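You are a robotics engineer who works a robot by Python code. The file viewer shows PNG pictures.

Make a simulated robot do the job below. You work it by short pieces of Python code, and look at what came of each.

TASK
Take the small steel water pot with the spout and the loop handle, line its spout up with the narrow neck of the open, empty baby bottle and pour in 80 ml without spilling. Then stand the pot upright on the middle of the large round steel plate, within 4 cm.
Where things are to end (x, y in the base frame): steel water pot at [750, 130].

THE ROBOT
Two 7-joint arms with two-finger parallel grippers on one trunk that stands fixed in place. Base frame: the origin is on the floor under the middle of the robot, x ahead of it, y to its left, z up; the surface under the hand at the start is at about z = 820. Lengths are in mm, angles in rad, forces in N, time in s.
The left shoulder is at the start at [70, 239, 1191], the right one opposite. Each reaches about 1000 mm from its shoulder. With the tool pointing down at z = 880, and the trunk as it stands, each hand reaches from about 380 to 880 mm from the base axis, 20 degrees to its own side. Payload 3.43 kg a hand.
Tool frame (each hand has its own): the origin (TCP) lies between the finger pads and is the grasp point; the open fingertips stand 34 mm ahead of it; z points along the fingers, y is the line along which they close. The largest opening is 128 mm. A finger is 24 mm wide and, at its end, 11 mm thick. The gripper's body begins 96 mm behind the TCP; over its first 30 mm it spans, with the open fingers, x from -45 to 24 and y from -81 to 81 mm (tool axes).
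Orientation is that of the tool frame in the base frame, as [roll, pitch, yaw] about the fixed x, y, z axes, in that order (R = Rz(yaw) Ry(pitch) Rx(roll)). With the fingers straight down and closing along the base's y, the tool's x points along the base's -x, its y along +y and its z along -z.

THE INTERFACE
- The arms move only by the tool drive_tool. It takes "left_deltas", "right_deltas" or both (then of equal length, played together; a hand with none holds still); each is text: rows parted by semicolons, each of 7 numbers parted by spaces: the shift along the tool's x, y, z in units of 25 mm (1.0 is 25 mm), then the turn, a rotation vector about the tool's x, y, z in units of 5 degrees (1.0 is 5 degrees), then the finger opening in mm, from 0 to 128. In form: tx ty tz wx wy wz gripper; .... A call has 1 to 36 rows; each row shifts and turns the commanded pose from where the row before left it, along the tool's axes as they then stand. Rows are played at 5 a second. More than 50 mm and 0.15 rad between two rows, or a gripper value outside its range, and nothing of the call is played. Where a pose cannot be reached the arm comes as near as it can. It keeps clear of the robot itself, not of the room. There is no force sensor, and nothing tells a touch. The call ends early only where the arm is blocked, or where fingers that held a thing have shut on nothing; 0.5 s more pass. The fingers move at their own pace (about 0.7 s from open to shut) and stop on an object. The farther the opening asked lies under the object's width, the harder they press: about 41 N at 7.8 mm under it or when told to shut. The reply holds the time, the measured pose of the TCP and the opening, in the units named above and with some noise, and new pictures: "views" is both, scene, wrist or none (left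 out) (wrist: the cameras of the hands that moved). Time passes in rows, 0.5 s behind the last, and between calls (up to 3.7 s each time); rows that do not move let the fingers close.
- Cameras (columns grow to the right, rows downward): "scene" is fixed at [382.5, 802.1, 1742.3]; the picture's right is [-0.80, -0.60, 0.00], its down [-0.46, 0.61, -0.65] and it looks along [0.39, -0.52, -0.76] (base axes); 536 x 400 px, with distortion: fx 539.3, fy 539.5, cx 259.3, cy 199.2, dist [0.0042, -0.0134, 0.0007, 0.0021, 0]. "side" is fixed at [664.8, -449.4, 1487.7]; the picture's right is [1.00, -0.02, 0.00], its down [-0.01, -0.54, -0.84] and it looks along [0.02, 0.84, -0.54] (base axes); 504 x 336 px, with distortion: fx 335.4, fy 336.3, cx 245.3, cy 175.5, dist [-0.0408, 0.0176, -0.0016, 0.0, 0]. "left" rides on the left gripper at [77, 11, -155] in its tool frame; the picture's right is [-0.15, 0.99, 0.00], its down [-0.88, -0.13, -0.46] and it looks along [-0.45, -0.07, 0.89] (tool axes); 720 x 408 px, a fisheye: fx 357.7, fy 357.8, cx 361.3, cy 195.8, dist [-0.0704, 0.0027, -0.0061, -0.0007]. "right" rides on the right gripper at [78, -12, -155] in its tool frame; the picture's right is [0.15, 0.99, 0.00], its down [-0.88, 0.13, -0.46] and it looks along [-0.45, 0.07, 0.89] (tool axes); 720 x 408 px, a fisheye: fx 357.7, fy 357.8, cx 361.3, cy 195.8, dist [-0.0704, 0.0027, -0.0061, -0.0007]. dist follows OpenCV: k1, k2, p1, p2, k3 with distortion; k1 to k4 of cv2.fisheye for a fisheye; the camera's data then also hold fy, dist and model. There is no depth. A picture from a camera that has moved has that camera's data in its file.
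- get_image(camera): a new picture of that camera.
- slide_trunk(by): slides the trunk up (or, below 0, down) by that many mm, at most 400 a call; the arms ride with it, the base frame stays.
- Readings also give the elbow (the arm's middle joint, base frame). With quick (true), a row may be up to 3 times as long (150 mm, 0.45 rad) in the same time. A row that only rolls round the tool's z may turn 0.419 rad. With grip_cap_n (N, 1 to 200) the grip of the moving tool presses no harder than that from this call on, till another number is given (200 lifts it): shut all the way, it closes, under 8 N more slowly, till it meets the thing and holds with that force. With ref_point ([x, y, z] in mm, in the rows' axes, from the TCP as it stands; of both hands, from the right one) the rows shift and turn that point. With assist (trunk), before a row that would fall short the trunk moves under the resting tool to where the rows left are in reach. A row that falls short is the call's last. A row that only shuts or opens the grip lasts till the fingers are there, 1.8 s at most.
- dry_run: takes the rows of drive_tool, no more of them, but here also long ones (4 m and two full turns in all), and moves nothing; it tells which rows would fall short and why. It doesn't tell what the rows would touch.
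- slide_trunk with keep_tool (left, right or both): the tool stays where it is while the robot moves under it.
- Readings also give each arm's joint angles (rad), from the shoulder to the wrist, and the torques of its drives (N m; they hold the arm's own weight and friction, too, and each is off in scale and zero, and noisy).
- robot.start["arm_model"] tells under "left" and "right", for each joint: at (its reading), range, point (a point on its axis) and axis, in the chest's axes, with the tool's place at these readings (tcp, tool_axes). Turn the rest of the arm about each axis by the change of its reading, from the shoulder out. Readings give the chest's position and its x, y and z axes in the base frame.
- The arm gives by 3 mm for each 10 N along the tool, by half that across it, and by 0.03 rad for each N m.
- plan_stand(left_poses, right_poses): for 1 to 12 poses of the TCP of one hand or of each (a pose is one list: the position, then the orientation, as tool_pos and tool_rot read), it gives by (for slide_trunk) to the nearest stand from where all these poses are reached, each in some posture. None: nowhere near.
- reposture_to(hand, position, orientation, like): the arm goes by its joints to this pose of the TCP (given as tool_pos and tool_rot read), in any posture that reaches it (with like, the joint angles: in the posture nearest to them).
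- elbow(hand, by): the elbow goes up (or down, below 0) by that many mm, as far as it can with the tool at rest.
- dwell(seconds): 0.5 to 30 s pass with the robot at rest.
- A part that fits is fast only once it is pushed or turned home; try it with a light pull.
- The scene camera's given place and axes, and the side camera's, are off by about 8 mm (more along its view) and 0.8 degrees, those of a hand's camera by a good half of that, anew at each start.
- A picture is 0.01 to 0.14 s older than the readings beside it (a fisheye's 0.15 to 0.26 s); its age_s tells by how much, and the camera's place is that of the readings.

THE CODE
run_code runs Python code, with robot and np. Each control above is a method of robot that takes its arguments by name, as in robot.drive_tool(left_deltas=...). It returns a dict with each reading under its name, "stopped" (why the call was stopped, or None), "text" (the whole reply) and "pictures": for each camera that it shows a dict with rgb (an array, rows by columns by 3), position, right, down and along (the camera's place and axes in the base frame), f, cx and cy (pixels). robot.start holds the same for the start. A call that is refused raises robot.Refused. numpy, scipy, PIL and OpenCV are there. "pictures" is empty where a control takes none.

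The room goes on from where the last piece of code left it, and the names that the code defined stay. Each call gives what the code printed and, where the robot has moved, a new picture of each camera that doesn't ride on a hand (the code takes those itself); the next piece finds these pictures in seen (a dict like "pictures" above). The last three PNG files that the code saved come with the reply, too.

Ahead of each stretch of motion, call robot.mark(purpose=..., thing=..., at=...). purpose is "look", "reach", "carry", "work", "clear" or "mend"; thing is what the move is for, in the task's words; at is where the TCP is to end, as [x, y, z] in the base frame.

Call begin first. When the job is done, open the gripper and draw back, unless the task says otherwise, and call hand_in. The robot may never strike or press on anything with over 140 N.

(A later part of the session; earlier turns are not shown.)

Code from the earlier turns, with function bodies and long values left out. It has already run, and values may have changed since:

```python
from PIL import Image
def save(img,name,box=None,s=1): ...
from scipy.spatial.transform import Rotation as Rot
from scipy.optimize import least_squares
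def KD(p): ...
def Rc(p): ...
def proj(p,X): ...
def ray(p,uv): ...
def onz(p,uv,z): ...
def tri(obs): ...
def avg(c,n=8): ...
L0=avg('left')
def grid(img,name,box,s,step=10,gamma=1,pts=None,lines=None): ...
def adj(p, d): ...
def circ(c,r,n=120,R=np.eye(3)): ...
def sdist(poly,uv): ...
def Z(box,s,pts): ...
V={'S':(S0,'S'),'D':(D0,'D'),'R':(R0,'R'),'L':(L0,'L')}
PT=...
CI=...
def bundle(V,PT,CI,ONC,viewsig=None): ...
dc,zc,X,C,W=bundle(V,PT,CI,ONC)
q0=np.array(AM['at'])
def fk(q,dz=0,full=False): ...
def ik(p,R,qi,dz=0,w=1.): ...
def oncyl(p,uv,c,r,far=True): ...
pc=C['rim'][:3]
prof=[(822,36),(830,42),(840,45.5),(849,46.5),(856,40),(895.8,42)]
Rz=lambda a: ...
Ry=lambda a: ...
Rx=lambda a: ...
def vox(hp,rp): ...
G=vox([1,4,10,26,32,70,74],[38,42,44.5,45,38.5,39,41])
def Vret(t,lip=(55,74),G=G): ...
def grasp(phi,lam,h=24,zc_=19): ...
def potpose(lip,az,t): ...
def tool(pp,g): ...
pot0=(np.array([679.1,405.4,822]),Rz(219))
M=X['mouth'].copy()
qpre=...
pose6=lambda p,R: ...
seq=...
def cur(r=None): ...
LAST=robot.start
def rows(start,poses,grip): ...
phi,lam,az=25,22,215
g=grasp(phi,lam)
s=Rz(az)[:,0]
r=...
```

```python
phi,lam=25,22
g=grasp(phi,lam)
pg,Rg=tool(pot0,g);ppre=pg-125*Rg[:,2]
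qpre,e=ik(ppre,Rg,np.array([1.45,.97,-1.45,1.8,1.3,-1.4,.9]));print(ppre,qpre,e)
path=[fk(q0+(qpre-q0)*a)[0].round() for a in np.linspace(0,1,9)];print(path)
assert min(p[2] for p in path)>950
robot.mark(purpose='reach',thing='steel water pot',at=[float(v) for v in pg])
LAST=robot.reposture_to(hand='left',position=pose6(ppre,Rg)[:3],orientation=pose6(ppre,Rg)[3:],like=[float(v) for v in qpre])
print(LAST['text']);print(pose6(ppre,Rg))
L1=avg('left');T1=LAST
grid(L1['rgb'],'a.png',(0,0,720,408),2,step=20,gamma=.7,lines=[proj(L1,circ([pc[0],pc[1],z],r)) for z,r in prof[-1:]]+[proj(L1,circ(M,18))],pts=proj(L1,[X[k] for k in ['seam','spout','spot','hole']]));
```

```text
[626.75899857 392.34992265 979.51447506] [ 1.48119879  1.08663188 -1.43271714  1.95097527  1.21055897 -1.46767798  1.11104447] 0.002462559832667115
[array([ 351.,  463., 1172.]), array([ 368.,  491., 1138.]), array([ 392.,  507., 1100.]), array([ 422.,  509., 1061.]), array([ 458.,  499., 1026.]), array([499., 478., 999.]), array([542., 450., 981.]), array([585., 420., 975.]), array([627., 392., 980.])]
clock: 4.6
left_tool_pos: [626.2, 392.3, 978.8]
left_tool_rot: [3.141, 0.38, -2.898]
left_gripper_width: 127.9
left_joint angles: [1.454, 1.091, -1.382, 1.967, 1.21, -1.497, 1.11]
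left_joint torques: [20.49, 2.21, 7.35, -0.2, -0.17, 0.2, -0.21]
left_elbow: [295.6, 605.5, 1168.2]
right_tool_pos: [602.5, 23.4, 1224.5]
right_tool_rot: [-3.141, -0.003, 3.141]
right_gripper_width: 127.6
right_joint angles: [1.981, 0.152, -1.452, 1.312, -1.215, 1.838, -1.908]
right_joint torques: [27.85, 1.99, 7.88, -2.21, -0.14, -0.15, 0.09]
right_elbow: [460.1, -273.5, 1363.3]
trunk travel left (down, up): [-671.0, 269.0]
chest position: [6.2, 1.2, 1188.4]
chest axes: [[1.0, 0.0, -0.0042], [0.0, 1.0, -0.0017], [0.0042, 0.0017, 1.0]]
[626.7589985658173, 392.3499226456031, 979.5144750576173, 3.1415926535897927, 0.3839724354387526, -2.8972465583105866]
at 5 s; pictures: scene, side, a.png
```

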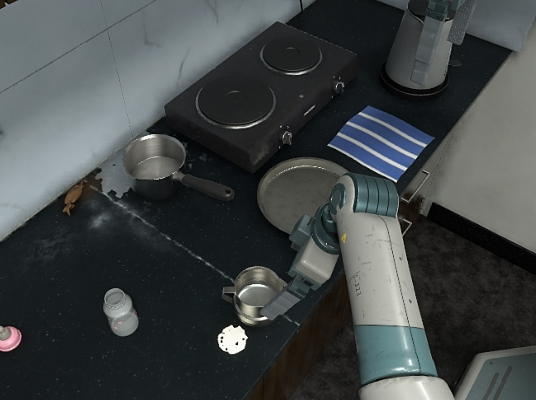

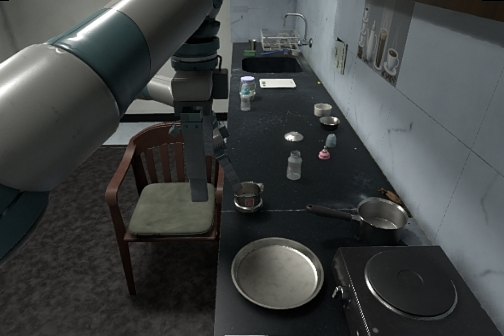

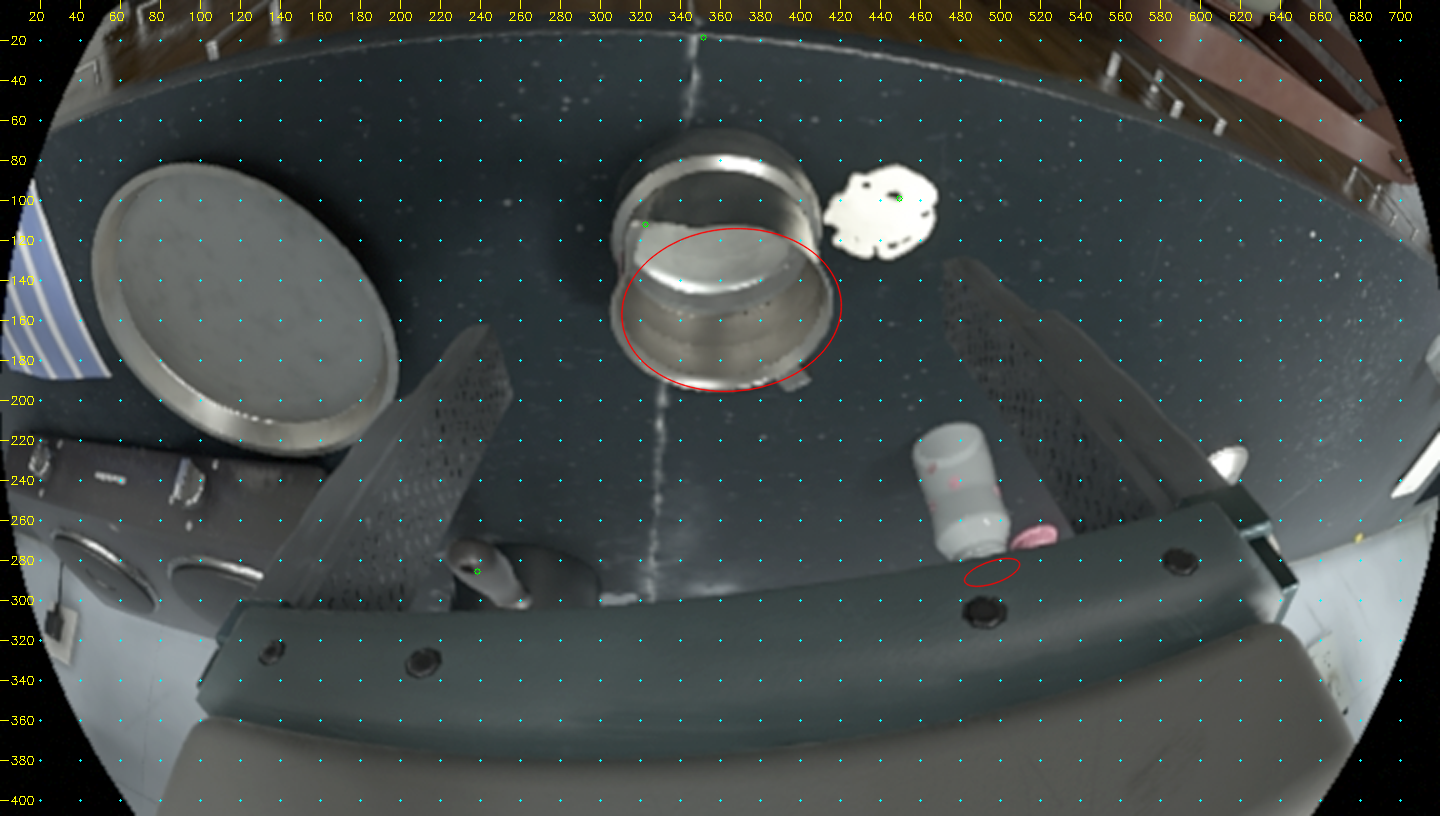

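```python
grid(L1['rgb'],'a.png',(295,55,480,205),8,gamma=.7)
a=grid(L1['rgb'],None,(445,115,540,290),6,gamma=.55)
b=grid(L1['rgb'],None,(180,140,275,315),6,gamma=.55)
Image.fromarray(np.hstack([b,a])).save('b.png')
a=grid(L0['rgb'],None,(450,115,540,205),9,gamma=.7)
b=grid(L0['rgb'],None,(180,145,270,235),9,gamma=.7)
Image.fromarray(np.hstack([b,a])).save('c.png')
p,R=cur();print(R.T@(L1['position']-p),(Rc(L1)@R).round(4))
```

```text
[  77.58996255   11.14187045 -156.97119619] [[-0.1458  0.9893  0.0009]
 [-0.8811 -0.1293 -0.4548]
 [-0.4497 -0.0672  0.8906]]
at 5 s; pictures: a.png, b.png, c.png
```

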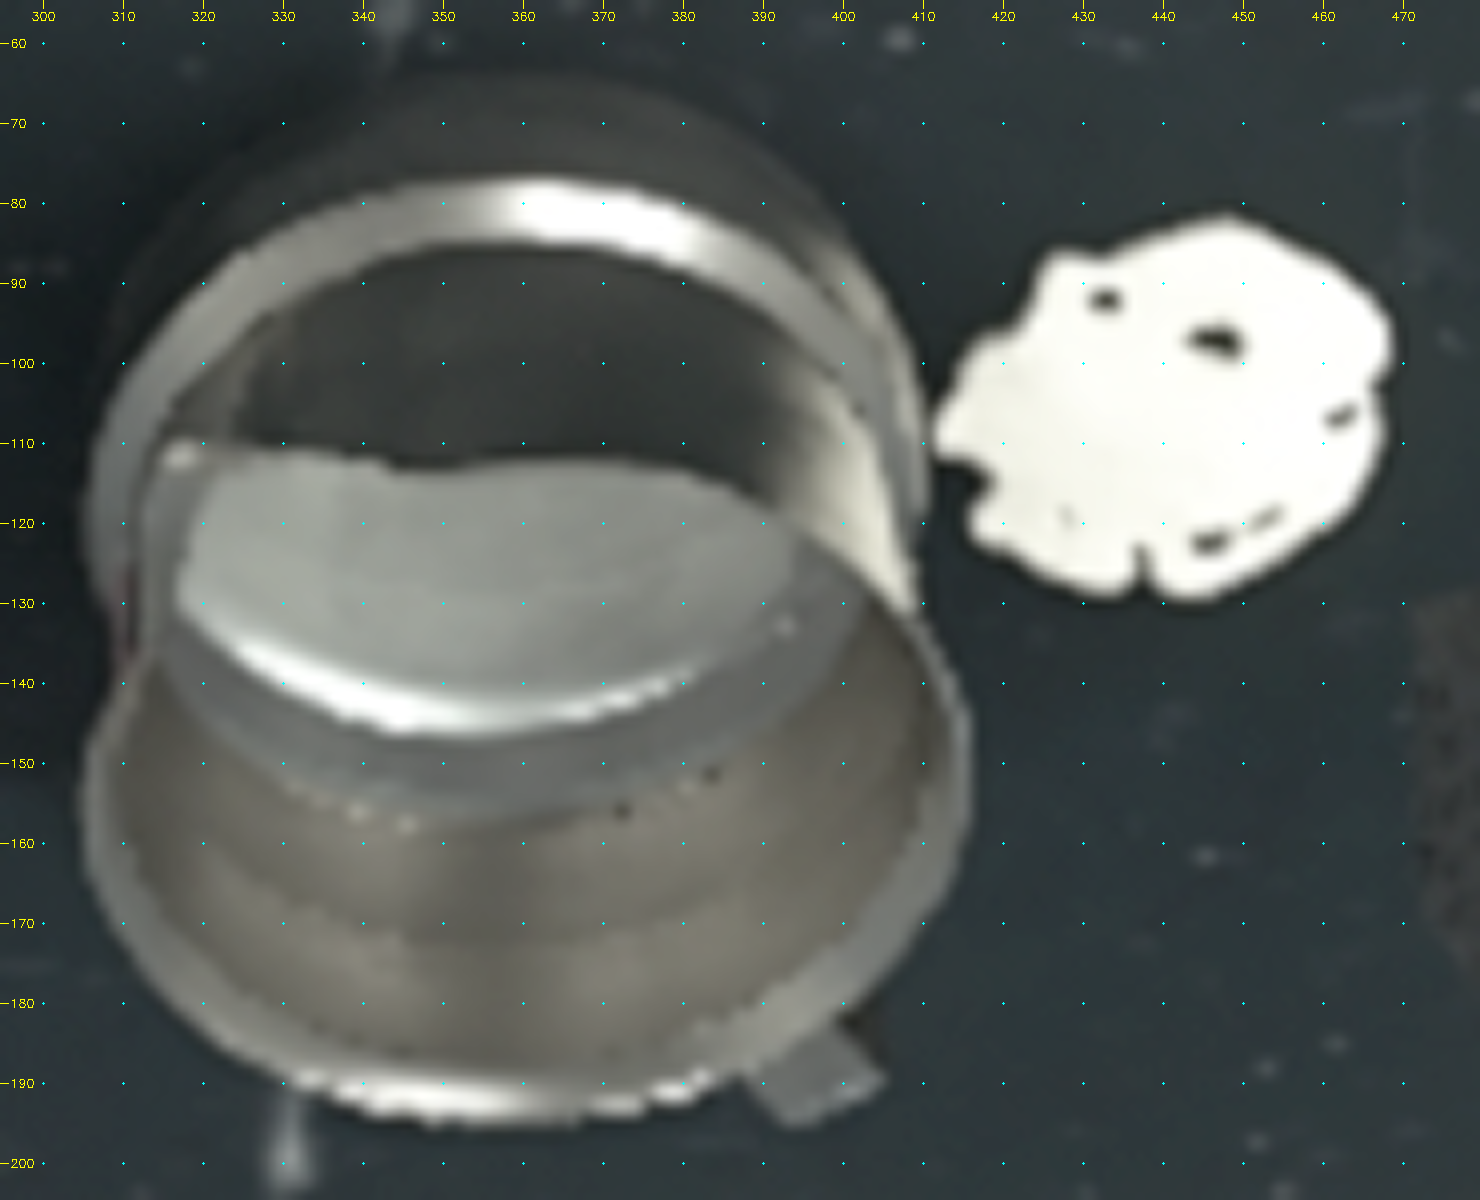

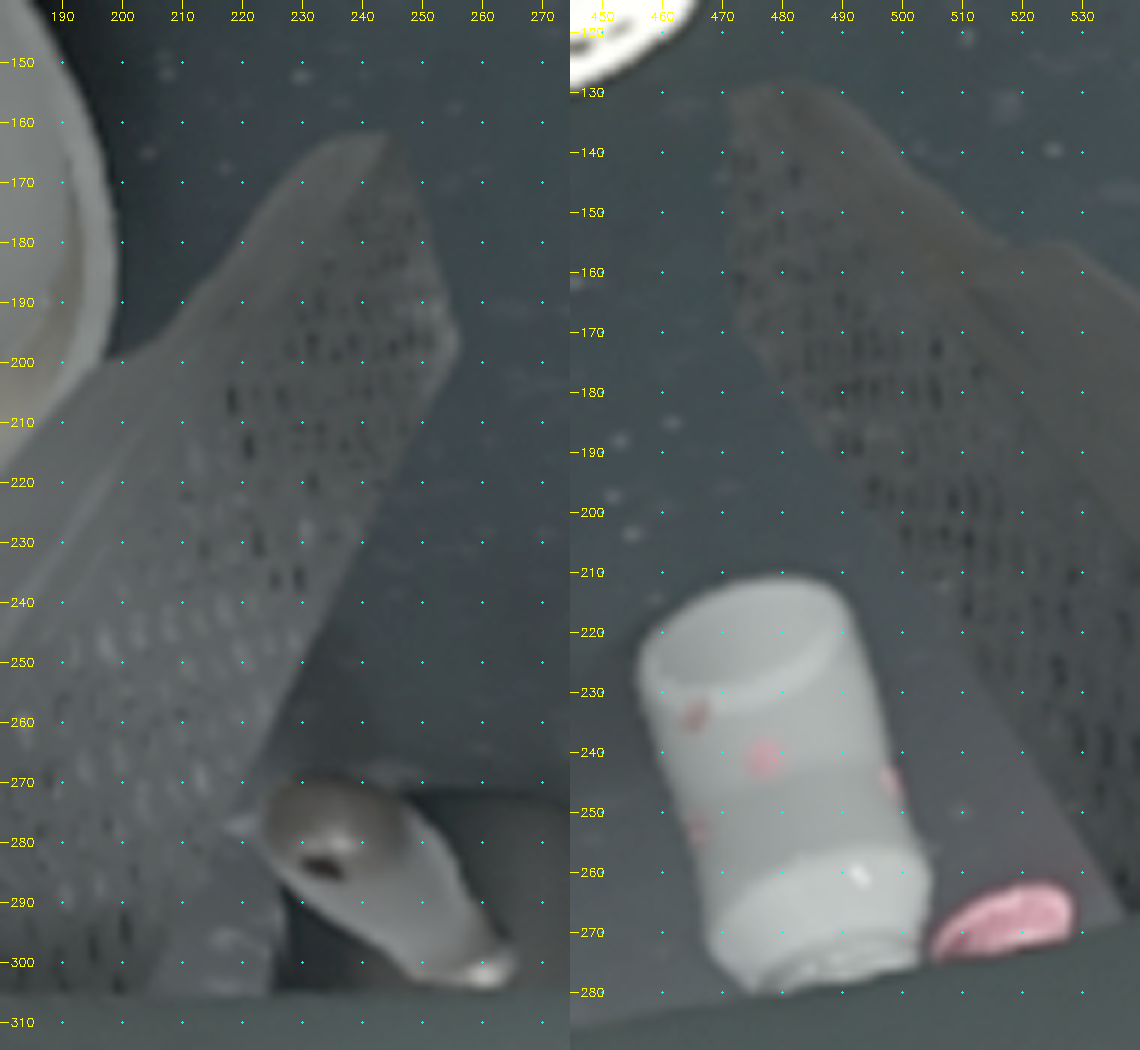

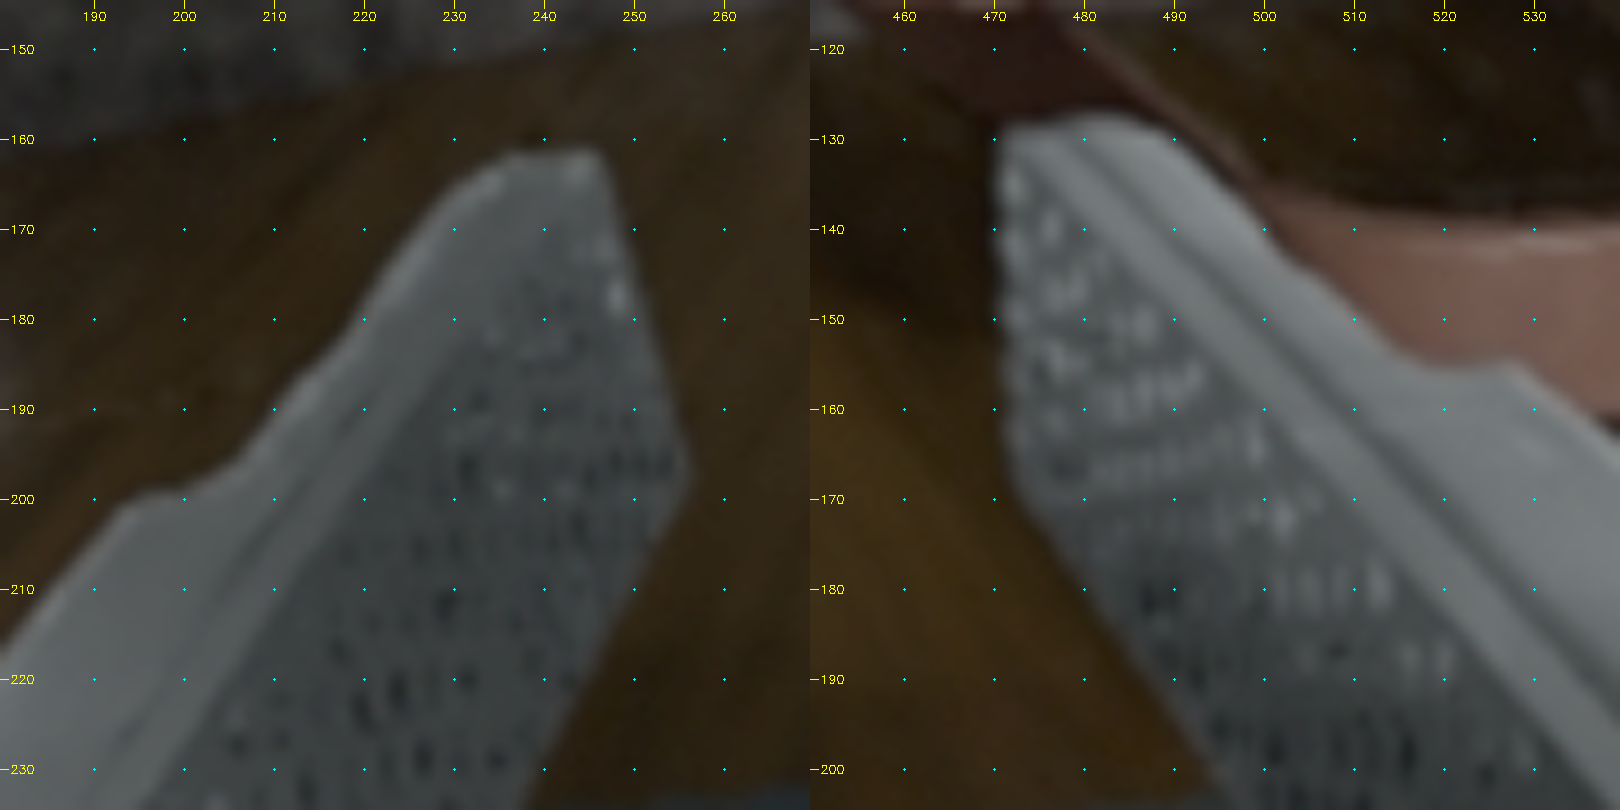

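```python
print([robot.get_image(camera='left')['pictures']['left']['position'].tolist() for i in range(3)], L1['position'])
CT=np.array([77,11,-155.]);RT=np.array([[-0.1475,0.9891,0],[-0.881,-0.1313,-0.4545],[-0.4496,-0.067,0.8907]]);U,_,Vt=np.linalg.svd(RT);RT=U@Vt
p_,R_=cur(robot.start);print((Rc(L0)@R_).round(4))
LT=dict(L0);LT['position']=CT;LT['right'],LT['down'],LT['along']=RT
FT=np.array([[12,-64,34],[-12,-64,34],[12,64,34],[-12,64,34.]]);FU=np.array([(246.3,161),(256.7,198),(470.3,128.3),(471.7,169)])
print(proj(LT,FT)-FU)
def toolof(p):
    U,_,Vt=np.linalg.svd(Rc(p));R=(U@Vt).T@RT;return p['position']-R@CT,R
import inspect
def bundle(V,PT,CI,ONC,quiet=False):
    cams=['S','D','R','L']; pk=list(PT); ck=list(CI); vk=[v for v in V if V[v][1]=='L']
    x0=np.r_[np.zeros(24),np.zeros(6*len(vk)),820,np.concatenate([tri([(V[v][0],uv) for v,uv in PT[k].items()])[0] for k in pk]),np.concatenate([CI[k][1] for k in ck])]
    def un(x):
        dc={c:x[6*i:6*i+6]*[1,1,1,.001,.001,.001] for i,c in enumerate(cams)};o=24
        dv={v:x[o+6*i:o+6*i+6]*[1,1,1,.001,.001,.001] for i,v in enumerate(vk)};o+=6*len(vk)
        zc=x[o];o+=1
        X={k:x[o+3*i:o+3*i+3] for i,k in enumerate(pk)};o+=3*len(pk)
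        C={k:x[o+4*i:o+4*i+4] for i,k in enumerate(ck)}
        W={v:adj(V[v][0],dc[V[v][1]]+dv.get(v,0)) for v in V}
        return dc,dv,zc,X,C,W
    def f(x):
        dc,dv,zc,X,C,W=un(x);r=[]
        for c in cams: r+=list(dc[c]/(np.array([5,5,8,.008,.008,.008])*(1 if c in 'SD' else .6)))
        for v in vk: r+=list(dv[v]/np.array([.7,.7,.7,.002,.002,.002]))
        r.append((zc-820)/4)
        e=proj(adj(LT,dc['L']),FT)-FU; r+=list((e[0]+e[1])/2/.9)+list((e[2]+e[3])/2/.9)
        for k in ONC: r.append((X[k][2]-zc)/.7)
        for k in pk:
            for v,uv in PT[k].items(): r+=list((proj(W[v],X[k])[0]-uv)/.6)
        for k in ck:
            for v,uv in CI[k][0].items(): r+=list(sdist(proj(W[v],circ(C[k][:3],C[k][3])),uv)/.6)
        return np.array(r)
    s=least_squares(f,x0,loss='soft_l1',f_scale=2)
    dc,dv,zc,X,C,W=un(s.x)
    sd=un(np.sqrt(np.diag(np.linalg.inv(s.jac.T@s.jac))))
    print('cost',s.cost,len(s.fun),'zc',zc,sd[2]);print('fing',(proj(adj(LT,dc['L']),FT)-FU).round(1).tolist())
    for c in cams: print(c,np.round(dc[c],4))
    for v in vk: print(v,np.round(dv[v],4))
    for k in pk: print(k,X[k].round(1),sd[3][k].round(1),{v:(proj(W[v],X[k])[0]-uv).round(1).tolist() for v,uv in PT[k].items()})
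    for k in ck: print(k,C[k].round(1),sd[4][k].round(1),{v:sdist(proj(W[v],circ(C[k][:3],C[k][3])),uv).round(1).tolist() for v,uv in CI[k][0].items()})
    return dc,zc,X,C,W
V['L1']=(L1,'L')
PT['spout']['L1']=(315.3,110);PT['spot']['L1']=(447,97.3);PT['hole']['L1']=(233.3,284.2);PT['seam']['L1']=(346.7,17.3);PT['t3']['L1']=(55.5,188.3);PT['yel']['L1']=(679,269)
PT['spot2']={'S':(243.3,338.7),'L':(390.3,257),'L1':(432.8,92.1)};PT['spot3']={'S':(226.2,348.8),'L':(410.3,259.8),'L1':(462.2,106.7)}
ONC=['seam','spot','spot2','spot3']
CI['rim'][0]['L1']=Z((295,55),8,[(80,800),(115,920),(230,1045),(500,1124),(700,1090),(880,975),(950,870),(972,760),(930,635),(800,525),(690,472)])
CI['plate'][0]['L1']=np.array([(45.5,132),(95,81),(199,180),(150,227.5)])
dc,zc,X,C,W=bundle(V,PT,CI,ONC)
pc=C['rim'][:3];d=X['spout']-pc;print('spout az',np.degrees(np.arctan2(d[1],d[0]))%360,np.hypot(*d[:2]),d[2])
def fitring(obs,c,z0,r0):
    f=lambda x:np.concatenate([sdist(proj(W[v],circ([c[0],c[1],x[0]],x[1])),uv) for v,uv in obs.items()])
    s=least_squares(f,[z0,r0]);return s.x.round(1),s.fun.round(1)
print('water',fitring({'L1':Z((295,55),8,[(160,680),(230,750),(330,797),(480,820),(600,803),(730,750),(820,680),(865,610)]),'S':[(257,279.3),(240,288.5),(272,285.5)],'R':[(580,163),(568,183)],'D':[(247,193)]},pc,851,39))
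print('wallfoot',fitring({'L1':Z((295,55),8,[(520,240),(350,272),(230,350),(700,272),(810,345)]),'S':[(257,317)],'D':[(247,206.3)],'L':[(353,265.5)]},pc,856,39))
print('shoulder',fitring({'L1':Z((295,55),8,[(520,177),(330,210),(190,300),(105,420),(82,520),(700,205),(830,300),(930,490)]),'S':[(257,320.5),(233.3,299),(282.3,300)],'D':[(247,209)],'L':[(353,260)]},pc,850,45))
print('bottom',fitring({'L1':Z((295,55),8,[(520,72),(380,92),(650,92),(760,155),(820,215)]),'S':[(257,326.3),(243,322),(272,321.5)],'L':[(353,252.5)]},pc,825,42))
```

```text
[[497.1, 371.6, 1095.8], [497.1, 371.6, 1095.8], [497.1, 371.6, 1095.8]] [ 497.1  371.6 1095.8]
[[-0.1477  0.989  -0.0029]
 [-0.881  -0.1329 -0.4541]
 [-0.4494 -0.0644  0.891 ]]
[[ 5.6786417   2.98639359]
 [ 5.46035298  1.61807165]
 [-0.43396476  5.14153626]
 [-0.55897459  2.55945879]]
cost 30.090636141019893 182 zc 820.3257969073337 1.9283059815684087
fing [[0.3, 0.0], [0.4, -0.4], [-0.3, 1.0], [-0.3, -0.4]]
S [-0.6974  8.1516  5.3144 -0.0087  0.0049 -0.0035]
D [-1.905  -2.9475  2.146   0.002  -0.0039  0.0058]
R [-4.4493  2.0488  3.976  -0.0009 -0.0026  0.0055]
L [ 1.6065  1.0207  5.6208 -0.0015  0.0001  0.0006]
L [-0.2026  0.1366 -0.1152 -0.0007 -0.0011  0.0003]
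L1 [ 0.2877 -0.138  -0.011   0.0005  0.0011 -0.0004]
t1 [ 614.8 -222.9  822. ] [2.3 3.9 4.2] {'S': [0.1, -0.1], 'R': [0.1, 0.2], 'L': [-0.0, -0.2]}
t2 [620.1 -33.4 821.9] [1.9 2.3 3.2] {'S': [-0.3, 0.0], 'R': [-0.0, -0.2], 'L': [-0.1, 0.1]}
t3 [810.8 -41.9 822.2] [2.5 2.4 2.6] {'S': [0.1, -0.4], 'R': [0.0, -0.2], 'L1': [0.3, 0.0]}
seam [597.2 387.9 820.1] [1.3 1.  2. ] {'S': [-0.1, -0.3], 'D': [0.3, -0.1], 'R': [0.3, -0.2], 'L': [0.1, 0.2], 'L1': [-0.0, -0.2]}
hole [849.9 280.2 919.3] [2.1 1.4 1.7] {'S': [0.2, 0.2], 'D': [-0.3, -0.1], 'R': [-0.5, 0.1], 'L1': [0.2, 0.2]}
spout [639.6 369.2 894.8] [1.5 0.9 2. ] {'S': [0.2, 0.3], 'D': [-0.7, -0.4], 'R': [-1.1, 0.3], 'L': [-0.5, 0.3], 'L1': [0.3, 0.0]}
spot [666.5 487.1 820.6] [1.6 1.2 2. ] {'S': [-0.0, 0.1], 'L': [0.6, -0.5], 'L1': [-0.4, 0.1]}
lid [896.5 893.2 830.9] [ 6.2 16.5  9.5] {'D': [-0.2, 0.5], 'R': [0.2, 0.3]}
yel [1174.6 1685.8  820. ] [10.6 24.3  7.6] {'D': [0.4, 0.1], 'R': [0.2, -0.4], 'L1': [0.0, 0.2]}
mouth [852.  582.  921.3] [2.3 1.8 2.4] {'S': [0.3, 0.5], 'D': [-0.2, -0.7], 'R': [-0.7, 0.6]}
spot2 [662.4 472.5 820.4] [1.6 1.1 2. ] {'S': [-0.2, -0.2], 'L': [0.1, -0.0], 'L1': [-0.0, -0.2]}
spot3 [674.9 506.1 820.2] [1.6 1.3 2. ] {'S': [-0.2, -0.3], 'L': [-0.5, 0.2], 'L1': [0.4, -0.2]}
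plate [747.9 128.  840.5 115.6] [1.8 1.5 1.9 0.6] {'S': [0.1, 0.2, -0.2, 0.6, -0.1, -0.2, -0.7, -1.3], 'D': [-0.1, 0.5, -0.1, -0.1, 0.1, 0.6, -0.3, 0.8], 'R': [-0.5, -0.1, -0.0, 0.3, 1.0, -0.7, -0.4, -0.1], 'L1': [0.0, 0.2, 0.4, 0.1]}
rim [682.3 404.3 893.6  42.2] [1.5 0.9 1.7 0.3] {'S': [-0.3, 0.3, -0.1, 0.0, -0.1, 0.3, 0.4], 'D': [0.4, 0.1, -0.1, -0.1, 0.1], 'R': [-0.5, 0.1, -0.2, 0.2, -0.7, -0.8], 'L1': [0.3, -0.5, -0.1, 0.6, 0.4, -0.2, -0.3, 0.2, 0.2, -0.5, 0.6]}
spout az 219.4438913358957 55.271158148588455 1.1155362404945208
water (array([847.8,  41.4]), array([ 1.2,  1.3,  0.6,  0.1, -0.5, -0.6, -0.2, -0.3, -0.1, -1.5, -0.9, -0.7, -0.3, -0.1]))
wallfoot (array([856.9,  42. ]), array([ 0.5,  0.3, -0.8,  0.6, -0.2,  0.3, -0.1, -1. ]))
shoulder (array([849. ,  45.2]), array([-0. ,  0.3, -0.1, -0.2, -0. ,  0.5, -0.9,  0.3,  0.1, -0.6,  0.9, -0.1,  0.1]))
bottom (array([823.7,  43.8]), array([ 0.2, -0.1,  0.5, -0.1, -0.2,  0.1,  0. ,  0.1, -0.7]))
at 5 s; pictures: none, as the robot has not moved
```

```python
from scipy.spatial.transform import Slerp
def ease(n): u=np.arange(1,n+1)/n; return (1-np.cos(np.pi*u))/2
def lerp(A,B,us):
    w=Rot.from_matrix(A[1].T@B[1]).as_rotvec()
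    return [(A[0]+(B[0]-A[0])*u,A[1]@Rot.from_rotvec(w*u).as_matrix()) for u in us]
def brief(r):
    print({k:r[k] for k in ['stopped','clock','left_tool_pos','left_tool_rot','left_gripper_width','left_joint angles','left_joint torques','left_elbow','chest position']})
def drive(start,poses,grip,**kw):
    global LAST,CMD
    txt=rows(start,poses,grip)
    d=robot.dry_run(left_deltas=txt)['text']
    assert 'fall short' not in d,d
    LAST=robot.drive_tool(left_deltas=txt,**kw);CMD=poses[-1];brief(LAST)
    p,R=cur();print('err',(p-CMD[0]).round(1),Rot.from_matrix(R@CMD[1].T).as_rotvec(degrees=True).round(2))
pot0=(np.array([682.3,404.3,820.3]),Rz(219.4))
g=grasp(25,22,24,19.5);Tg=tool(pot0,g);print(Tg[0])
st=(ppre,Rg)
print(robot.dry_run(left_deltas=rows(st,[Tg],128))['text'])
robot.mark(purpose='reach',thing='steel water pot',at=[float(v) for v in Tg[0]])
drive(st,lerp(st,Tg,ease(8)),[128,124,120,116,112,108,108,108])
L2=avg('left');T2=LAST
w=adj(L2,dc['L'])
grid(L2['rgb'],'a.png',(0,0,720,408),2,step=20,gamma=.7,lines=[proj(w,circ([pc[0],pc[1],z],r)) for z,r in [(893.6,42.2),(849,45.2),(823.7,43.8)]],pts=proj(w,[X[k] for k in ['seam','spout','spot','spot2','spot3']]));
```

```text
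[675.22466605 402.48336301 862.38008516]
every row is in reach
{'stopped': None, 'clock': 6.6, 'left_tool_pos': [675.1, 402.9, 861.9], 'left_tool_rot': [-3.139, 0.383, -2.886], 'left_gripper_width': 108.0, 'left_joint angles': [1.278, 1.005, -1.445, 1.754, 1.058, -1.276, 1.066], 'left_joint torques': [21.46, 5.88, 6.62, 0.07, -0.34, 0.37, -0.18], 'left_elbow': [318.8, 582.7, 1122.4], 'chest position': [4.8, 1.4, 1191.8]}
err [-0.1  0.4 -0.5] [-0.15  0.02  0.19]
at 7 s; pictures: scene, side, a.png
```

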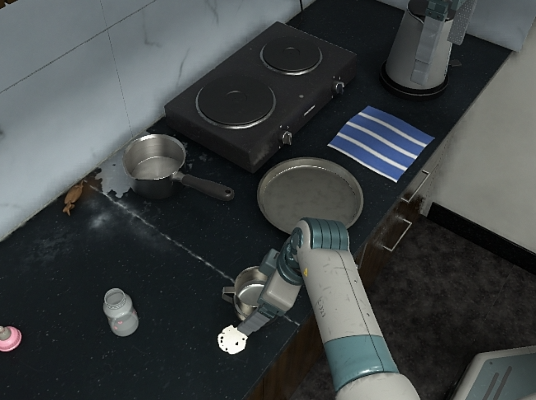

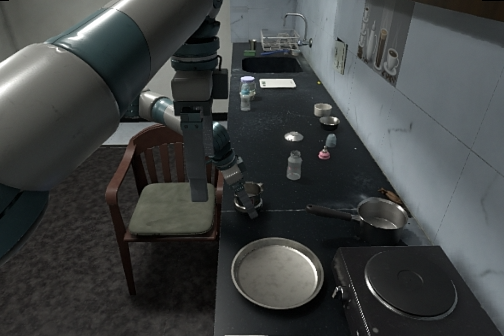

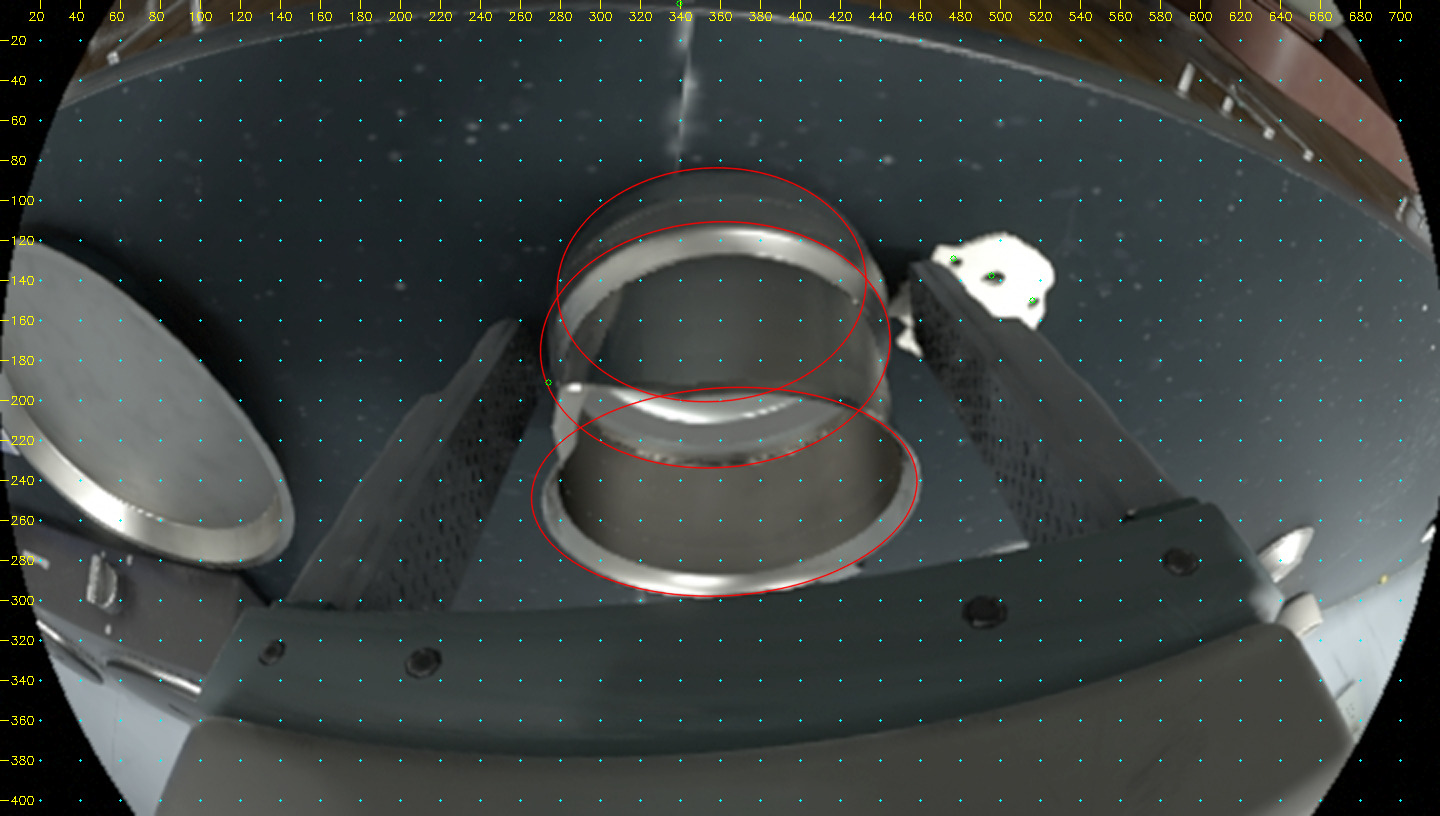

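```python
S2=avg('scene');D2=avg('side');R2=avg('right')
LAST=robot.drive_tool(left_deltas='0 0 0 0 0 0 76');brief(LAST)
L3=avg('left');T3=LAST
grid(L2['rgb'],'a.png',(240,75,480,310),6,gamma=.65)
grid(L3['rgb'],'b.png',(240,75,480,310),6,gamma=.65);
```

```text
{'stopped': None, 'clock': 7.8, 'left_tool_pos': [674.6, 402.9, 862.0], 'left_tool_rot': [-3.139, 0.383, -2.886], 'left_gripper_width': 91.2, 'left_joint angles': [1.278, 1.005, -1.443, 1.756, 1.058, -1.278, 1.066], 'left_joint torques': [22.98, 4.67, 7.76, 0.75, -0.26, 0.41, -0.17], 'left_elbow': [318.8, 582.7, 1122.4], 'chest position': [4.9, 1.5, 1191.8]}
at 8 s; pictures: scene, side, a.png, b.png
```

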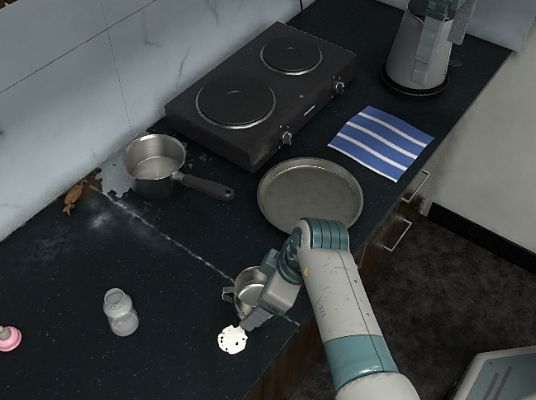

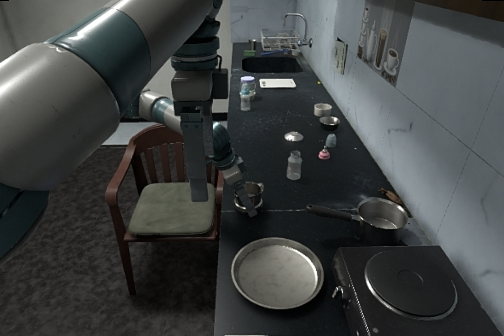

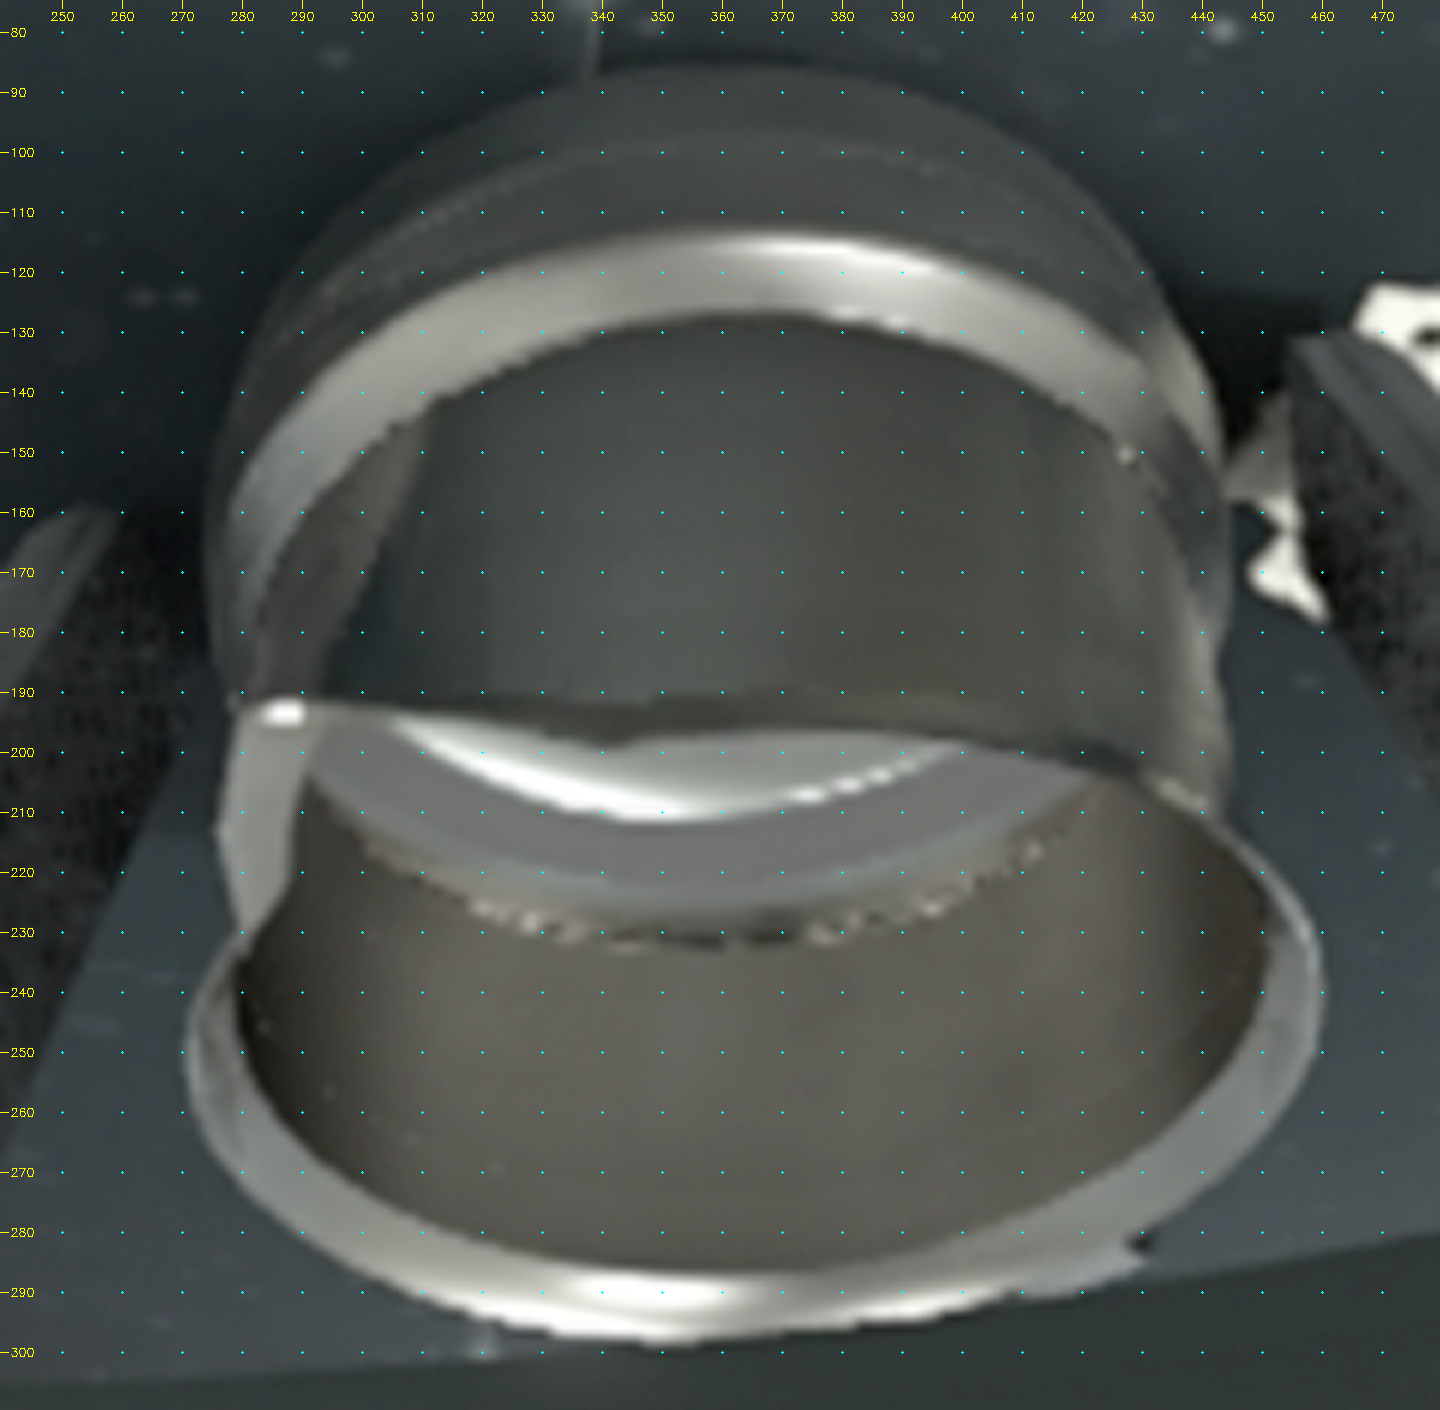

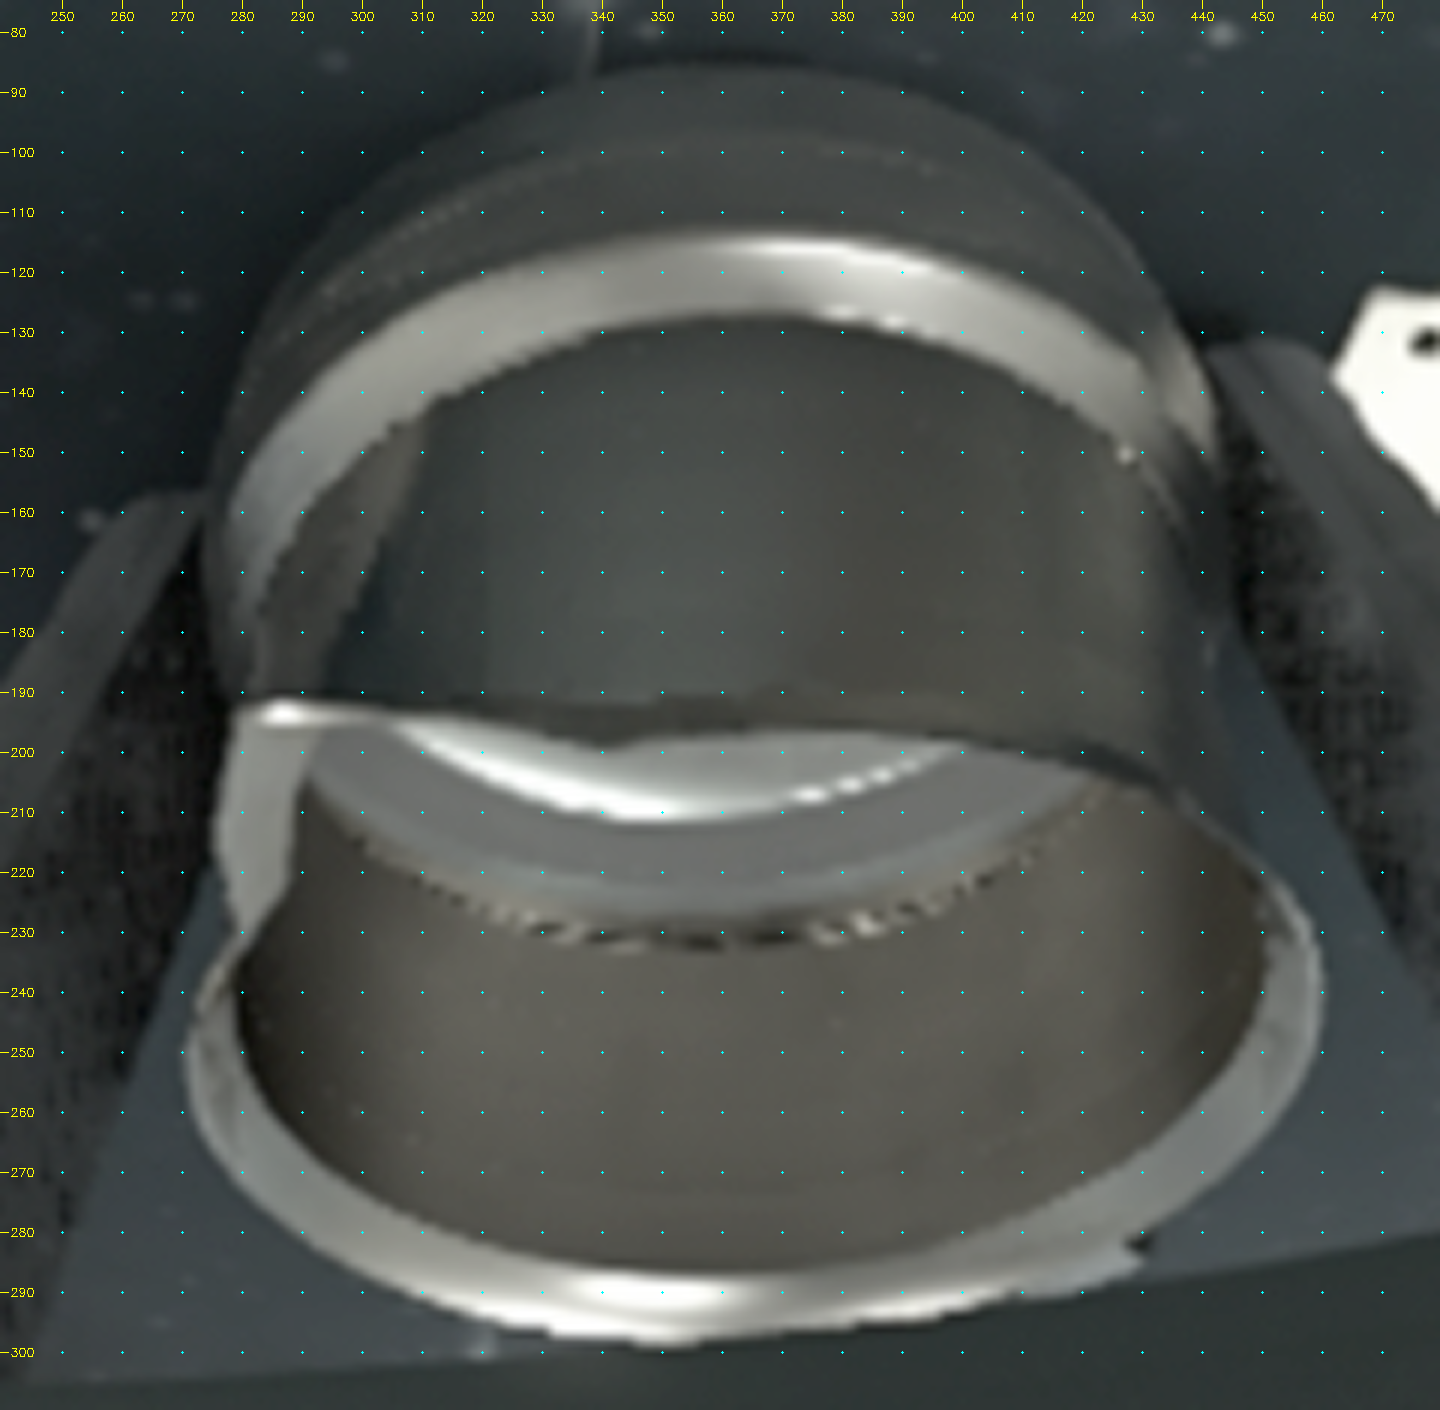

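```python
V['L2']=(L2,'L')
def dark(p,uv,r=4):
    x,y=int(round(uv[0])),int(round(uv[1]));a=p['rgb'][y-r:y+r+1,x-r-2:x+r+3].mean(2);w=np.clip(200-a,0,None)
    yy,xx=np.mgrid[y-r:y+r+1,x-r-2:x+r+3];return ((w*xx).sum()/w.sum(),(w*yy).sum()/w.sum())
PT['spout']['L2']=(278.5,192);PT['spot']['L2']=dark(L2,(496,138),5);PT['spot2']['L2']=dark(L2,(477.5,130.5),3);PT['spot3']['L2']=dark(L2,(516.5,150.5),3);PT['yel']['L2']=(691.7,289)
PT['spout']['L1']=(315,110.6);PT['spout']['R']=(569.5,149.3);PT['spout']['D']=(234,195.5)
CI['rim'][0]['L2']=Z((240,75),6,[(186,1050),(215,1160),(330,1270),(480,1322),(670,1344),(900,1321),(1150,1225),(1280,1110),(1326,985),(1290,885),(1220,825)])
# take the blur's outward bias off the far views
for v in ['S','D','R','L1']:
    u=CI['rim'][0][v];c=proj(W[v],C['rim'][:3])[0];CI['rim'][0][v]=u-(u-c)/np.linalg.norm(u-c,axis=1)[:,None]*.35
dc,zc,X,C,W=bundle(V,PT,CI,ONC)
pc=C['rim'][:3];d=X['spout']-pc;print('spout az',np.degrees(np.arctan2(d[1],d[0]))%360,np.hypot(*d[:2]),d[2])
z2=lambda p:Z((240,75),6,p);z1=lambda p:Z((295,55),8,p)
print('water',fitring({'L2':z2([(310,778),(400,840),(550,895),(700,912),(850,892),(980,842),(1090,775)]),'L1':z1([(160,680),(230,750),(330,797),(480,820),(600,803),(730,750),(820,680),(865,610)])},pc,851,39))
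print([oncyl(W['L2'],z2([(700,912)])[0],pc,r)[2].round(1) for r in (36,38,40,42,44)],[oncyl(W['S'],(257,279.3),pc,r)[2].round(1) for r in (36,38,40,42,44)])
print('innerfoot',fitring({'L2':z2([(370,850),(480,912),(620,948),(720,950),(830,940),(940,912),(1040,855)])},pc,856,39))
print('innertop',fitring({'L2':z2([(235,1000),(280,1115),(420,1220),(700,1272),(950,1243),(1150,1155),(1240,1050),(1270,950)])},pc,890,39))
print('wallfoot',fitring({'L2':z2([(730,311),(550,345),(400,422),(290,545),(950,345),(1080,415)])},pc,856,39))
print('shoulder',fitring({'L2':z2([(730,232),(550,255),(400,328),(270,450),(228,560),(950,262),(1100,340)])},pc,850,45))
print('bottom',fitring({'L2':z2([(730,62),(550,90),(400,160),(290,280),(950,100),(1080,185),(1150,280)])},pc,825,42))
```

```text
cost 40.706049503703596 209 zc 820.6178945869108 1.5219904333584167
fing [[0.3, 0.3], [0.5, -0.2], [-0.5, 0.8], [-0.5, -0.7]]
S [ 0.0342  7.0836  5.2297 -0.0103  0.0036 -0.0019]
D [-1.7331 -1.0932  1.9358  0.0043 -0.0039  0.0053]
R [-4.9236  2.049   4.1114 -0.0008 -0.0006  0.0065]
L [ 0.7916  1.2009  5.441  -0.0007  0.0037  0.0035]
L [-0.1814  0.2363 -0.1683 -0.0013 -0.0012  0.    ]
L1 [ 0.9778 -0.0934  0.205  -0.0002  0.0007 -0.0007]
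L2 [-0.5101 -0.1471 -0.2119  0.0016  0.0013  0.0015]
t1 [ 615.2 -223.3  818.7] [2.2 3.7 4. ] {'S': [0.1, 0.0], 'R': [0.1, 0.2], 'L': [-0.1, -0.1]}
t2 [620.3 -32.9 819.9] [1.8 2.1 2.9] {'S': [-0.3, 0.1], 'R': [-0.0, -0.2], 'L': [-0.1, 0.2]}
t3 [811.4 -41.3 820.3] [2.3 2.2 2.4] {'S': [0.0, -0.3], 'R': [0.0, -0.2], 'L1': [0.2, 0.0]}
seam [597.3 389.  820.3] [1.2 0.8 1.6] {'S': [0.1, -0.4], 'D': [0.2, -0.2], 'R': [0.3, -0.1], 'L': [0.1, 0.2], 'L1': [0.0, -0.1]}
hole [850.3 281.  918.9] [1.9 1.2 1.5] {'S': [0.2, 0.2], 'D': [-0.4, -0.0], 'R': [-0.6, -0.0], 'L1': [0.2, 0.2]}
spout [640.2 369.9 894.2] [1.3 0.8 1.4] {'S': [0.1, 0.2], 'D': [-0.1, -0.1], 'R': [-1.0, 0.2], 'L': [-0.5, 0.3], 'L1': [0.5, -0.4], 'L2': [-0.1, 0.2]}
spot [666.9 488.3 820.9] [1.3 1.  1.6] {'S': [-0.0, 0.1], 'L': [0.6, -0.5], 'L1': [-0.5, 0.3], 'L2': [0.0, -0.1]}
lid [897.  895.  831.9] [ 6.  16.4  9.2] {'D': [-0.2, 0.5], 'R': [0.2, 0.3]}
yel [1175.4 1690.1  823.1] [ 9.3 20.9  6. ] {'D': [0.3, -0.0], 'R': [0.3, -0.3], 'L1': [-0.1, -0.1], 'L2': [-0.0, 0.2]}
mouth [852.3 582.9 922. ] [2.1 1.7 2.2] {'S': [0.3, 0.6], 'D': [-0.2, -0.7], 'R': [-0.7, 0.7]}
spot2 [663.  473.5 820.7] [1.3 0.9 1.6] {'S': [-0.3, -0.4], 'L': [0.1, 0.1], 'L1': [-0.3, 0.3], 'L2': [0.2, -0.4]}
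spot3 [675.3 507.3 820.5] [1.3 1.1 1.6] {'S': [-0.2, -0.3], 'L': [-0.4, 0.1], 'L1': [0.2, 0.0], 'L2': [0.1, -0.1]}
plate [748.3 129.  839.6 115.8] [1.6 1.3 1.6 0.5] {'S': [0.1, 0.1, -0.2, 0.4, -0.2, -0.3, -0.7, -1.5], 'D': [-0.1, 0.6, -0.0, -0.0, 0.1, 0.6, -0.3, 0.8], 'R': [-0.4, 0.0, 0.1, 0.3, 1.1, -0.6, -0.3, -0.1], 'L1': [-0.2, 0.1, 0.3, -0.0]}
rim [682.3 405.2 893.8  41.9] [1.2 0.8 1.2 0.2] {'S': [-0.3, 0.1, -0.2, -0.3, -0.3, 0.0, 0.3], 'D': [0.1, -0.2, -0.3, -0.2, -0.0], 'R': [-0.6, 0.1, -0.3, 0.0, -0.9, -1.0], 'L1': [0.6, -0.4, -0.1, 0.5, 0.3, -0.2, -0.3, 0.1, 0.1, -0.6, 0.5], 'L2': [-0.7, -0.1, 1.5, 0.8, 0.3, -0.3, -0.8, -0.8, 0.3, 0.8, 0.1]}
spout az 220.04620835973316 54.942937971953164 0.3907578541453631
water (array([843.4,  44.6]), array([-0.1, -0.4, -0.1,  0.3,  0. , -0.7, -0.4,  0.1,  1.1,  1.1,  0.9,  0.4, -0. , -0.2, -1.2]))
[np.float64(849.9), np.float64(848.4), np.float64(847.0), np.float64(845.5), np.float64(844.0)] [np.float64(856.5), np.float64(853.2), np.float64(849.9), np.float64(846.6), np.float64(843.4)]
innerfoot (array([853.1,  38.5]), array([-0.2, -0.4, -0.2, -0.5,  0. ,  0.8,  0.4]))
innertop (array([888.7,  38.5]), array([-0.3, -1.3, -0.5, -0.6,  0.4,  1.4,  0.3,  0.7]))
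wallfoot (array([851.9,  39.1]), array([ 0.3, -0.2, -0.5, -0.1,  0.1,  0.4]))
shoulder (array([847.1,  43.1]), array([-0.4,  0.4, -0.4,  0.1, -0.1,  0. ,  0.4]))
bottom (array([825.2,  44.5]), array([-0. , -0.4, -0.2, -1.2,  0.9,  0.6,  0.3]))
at 8 s; pictures: none, as the robot has not moved
```

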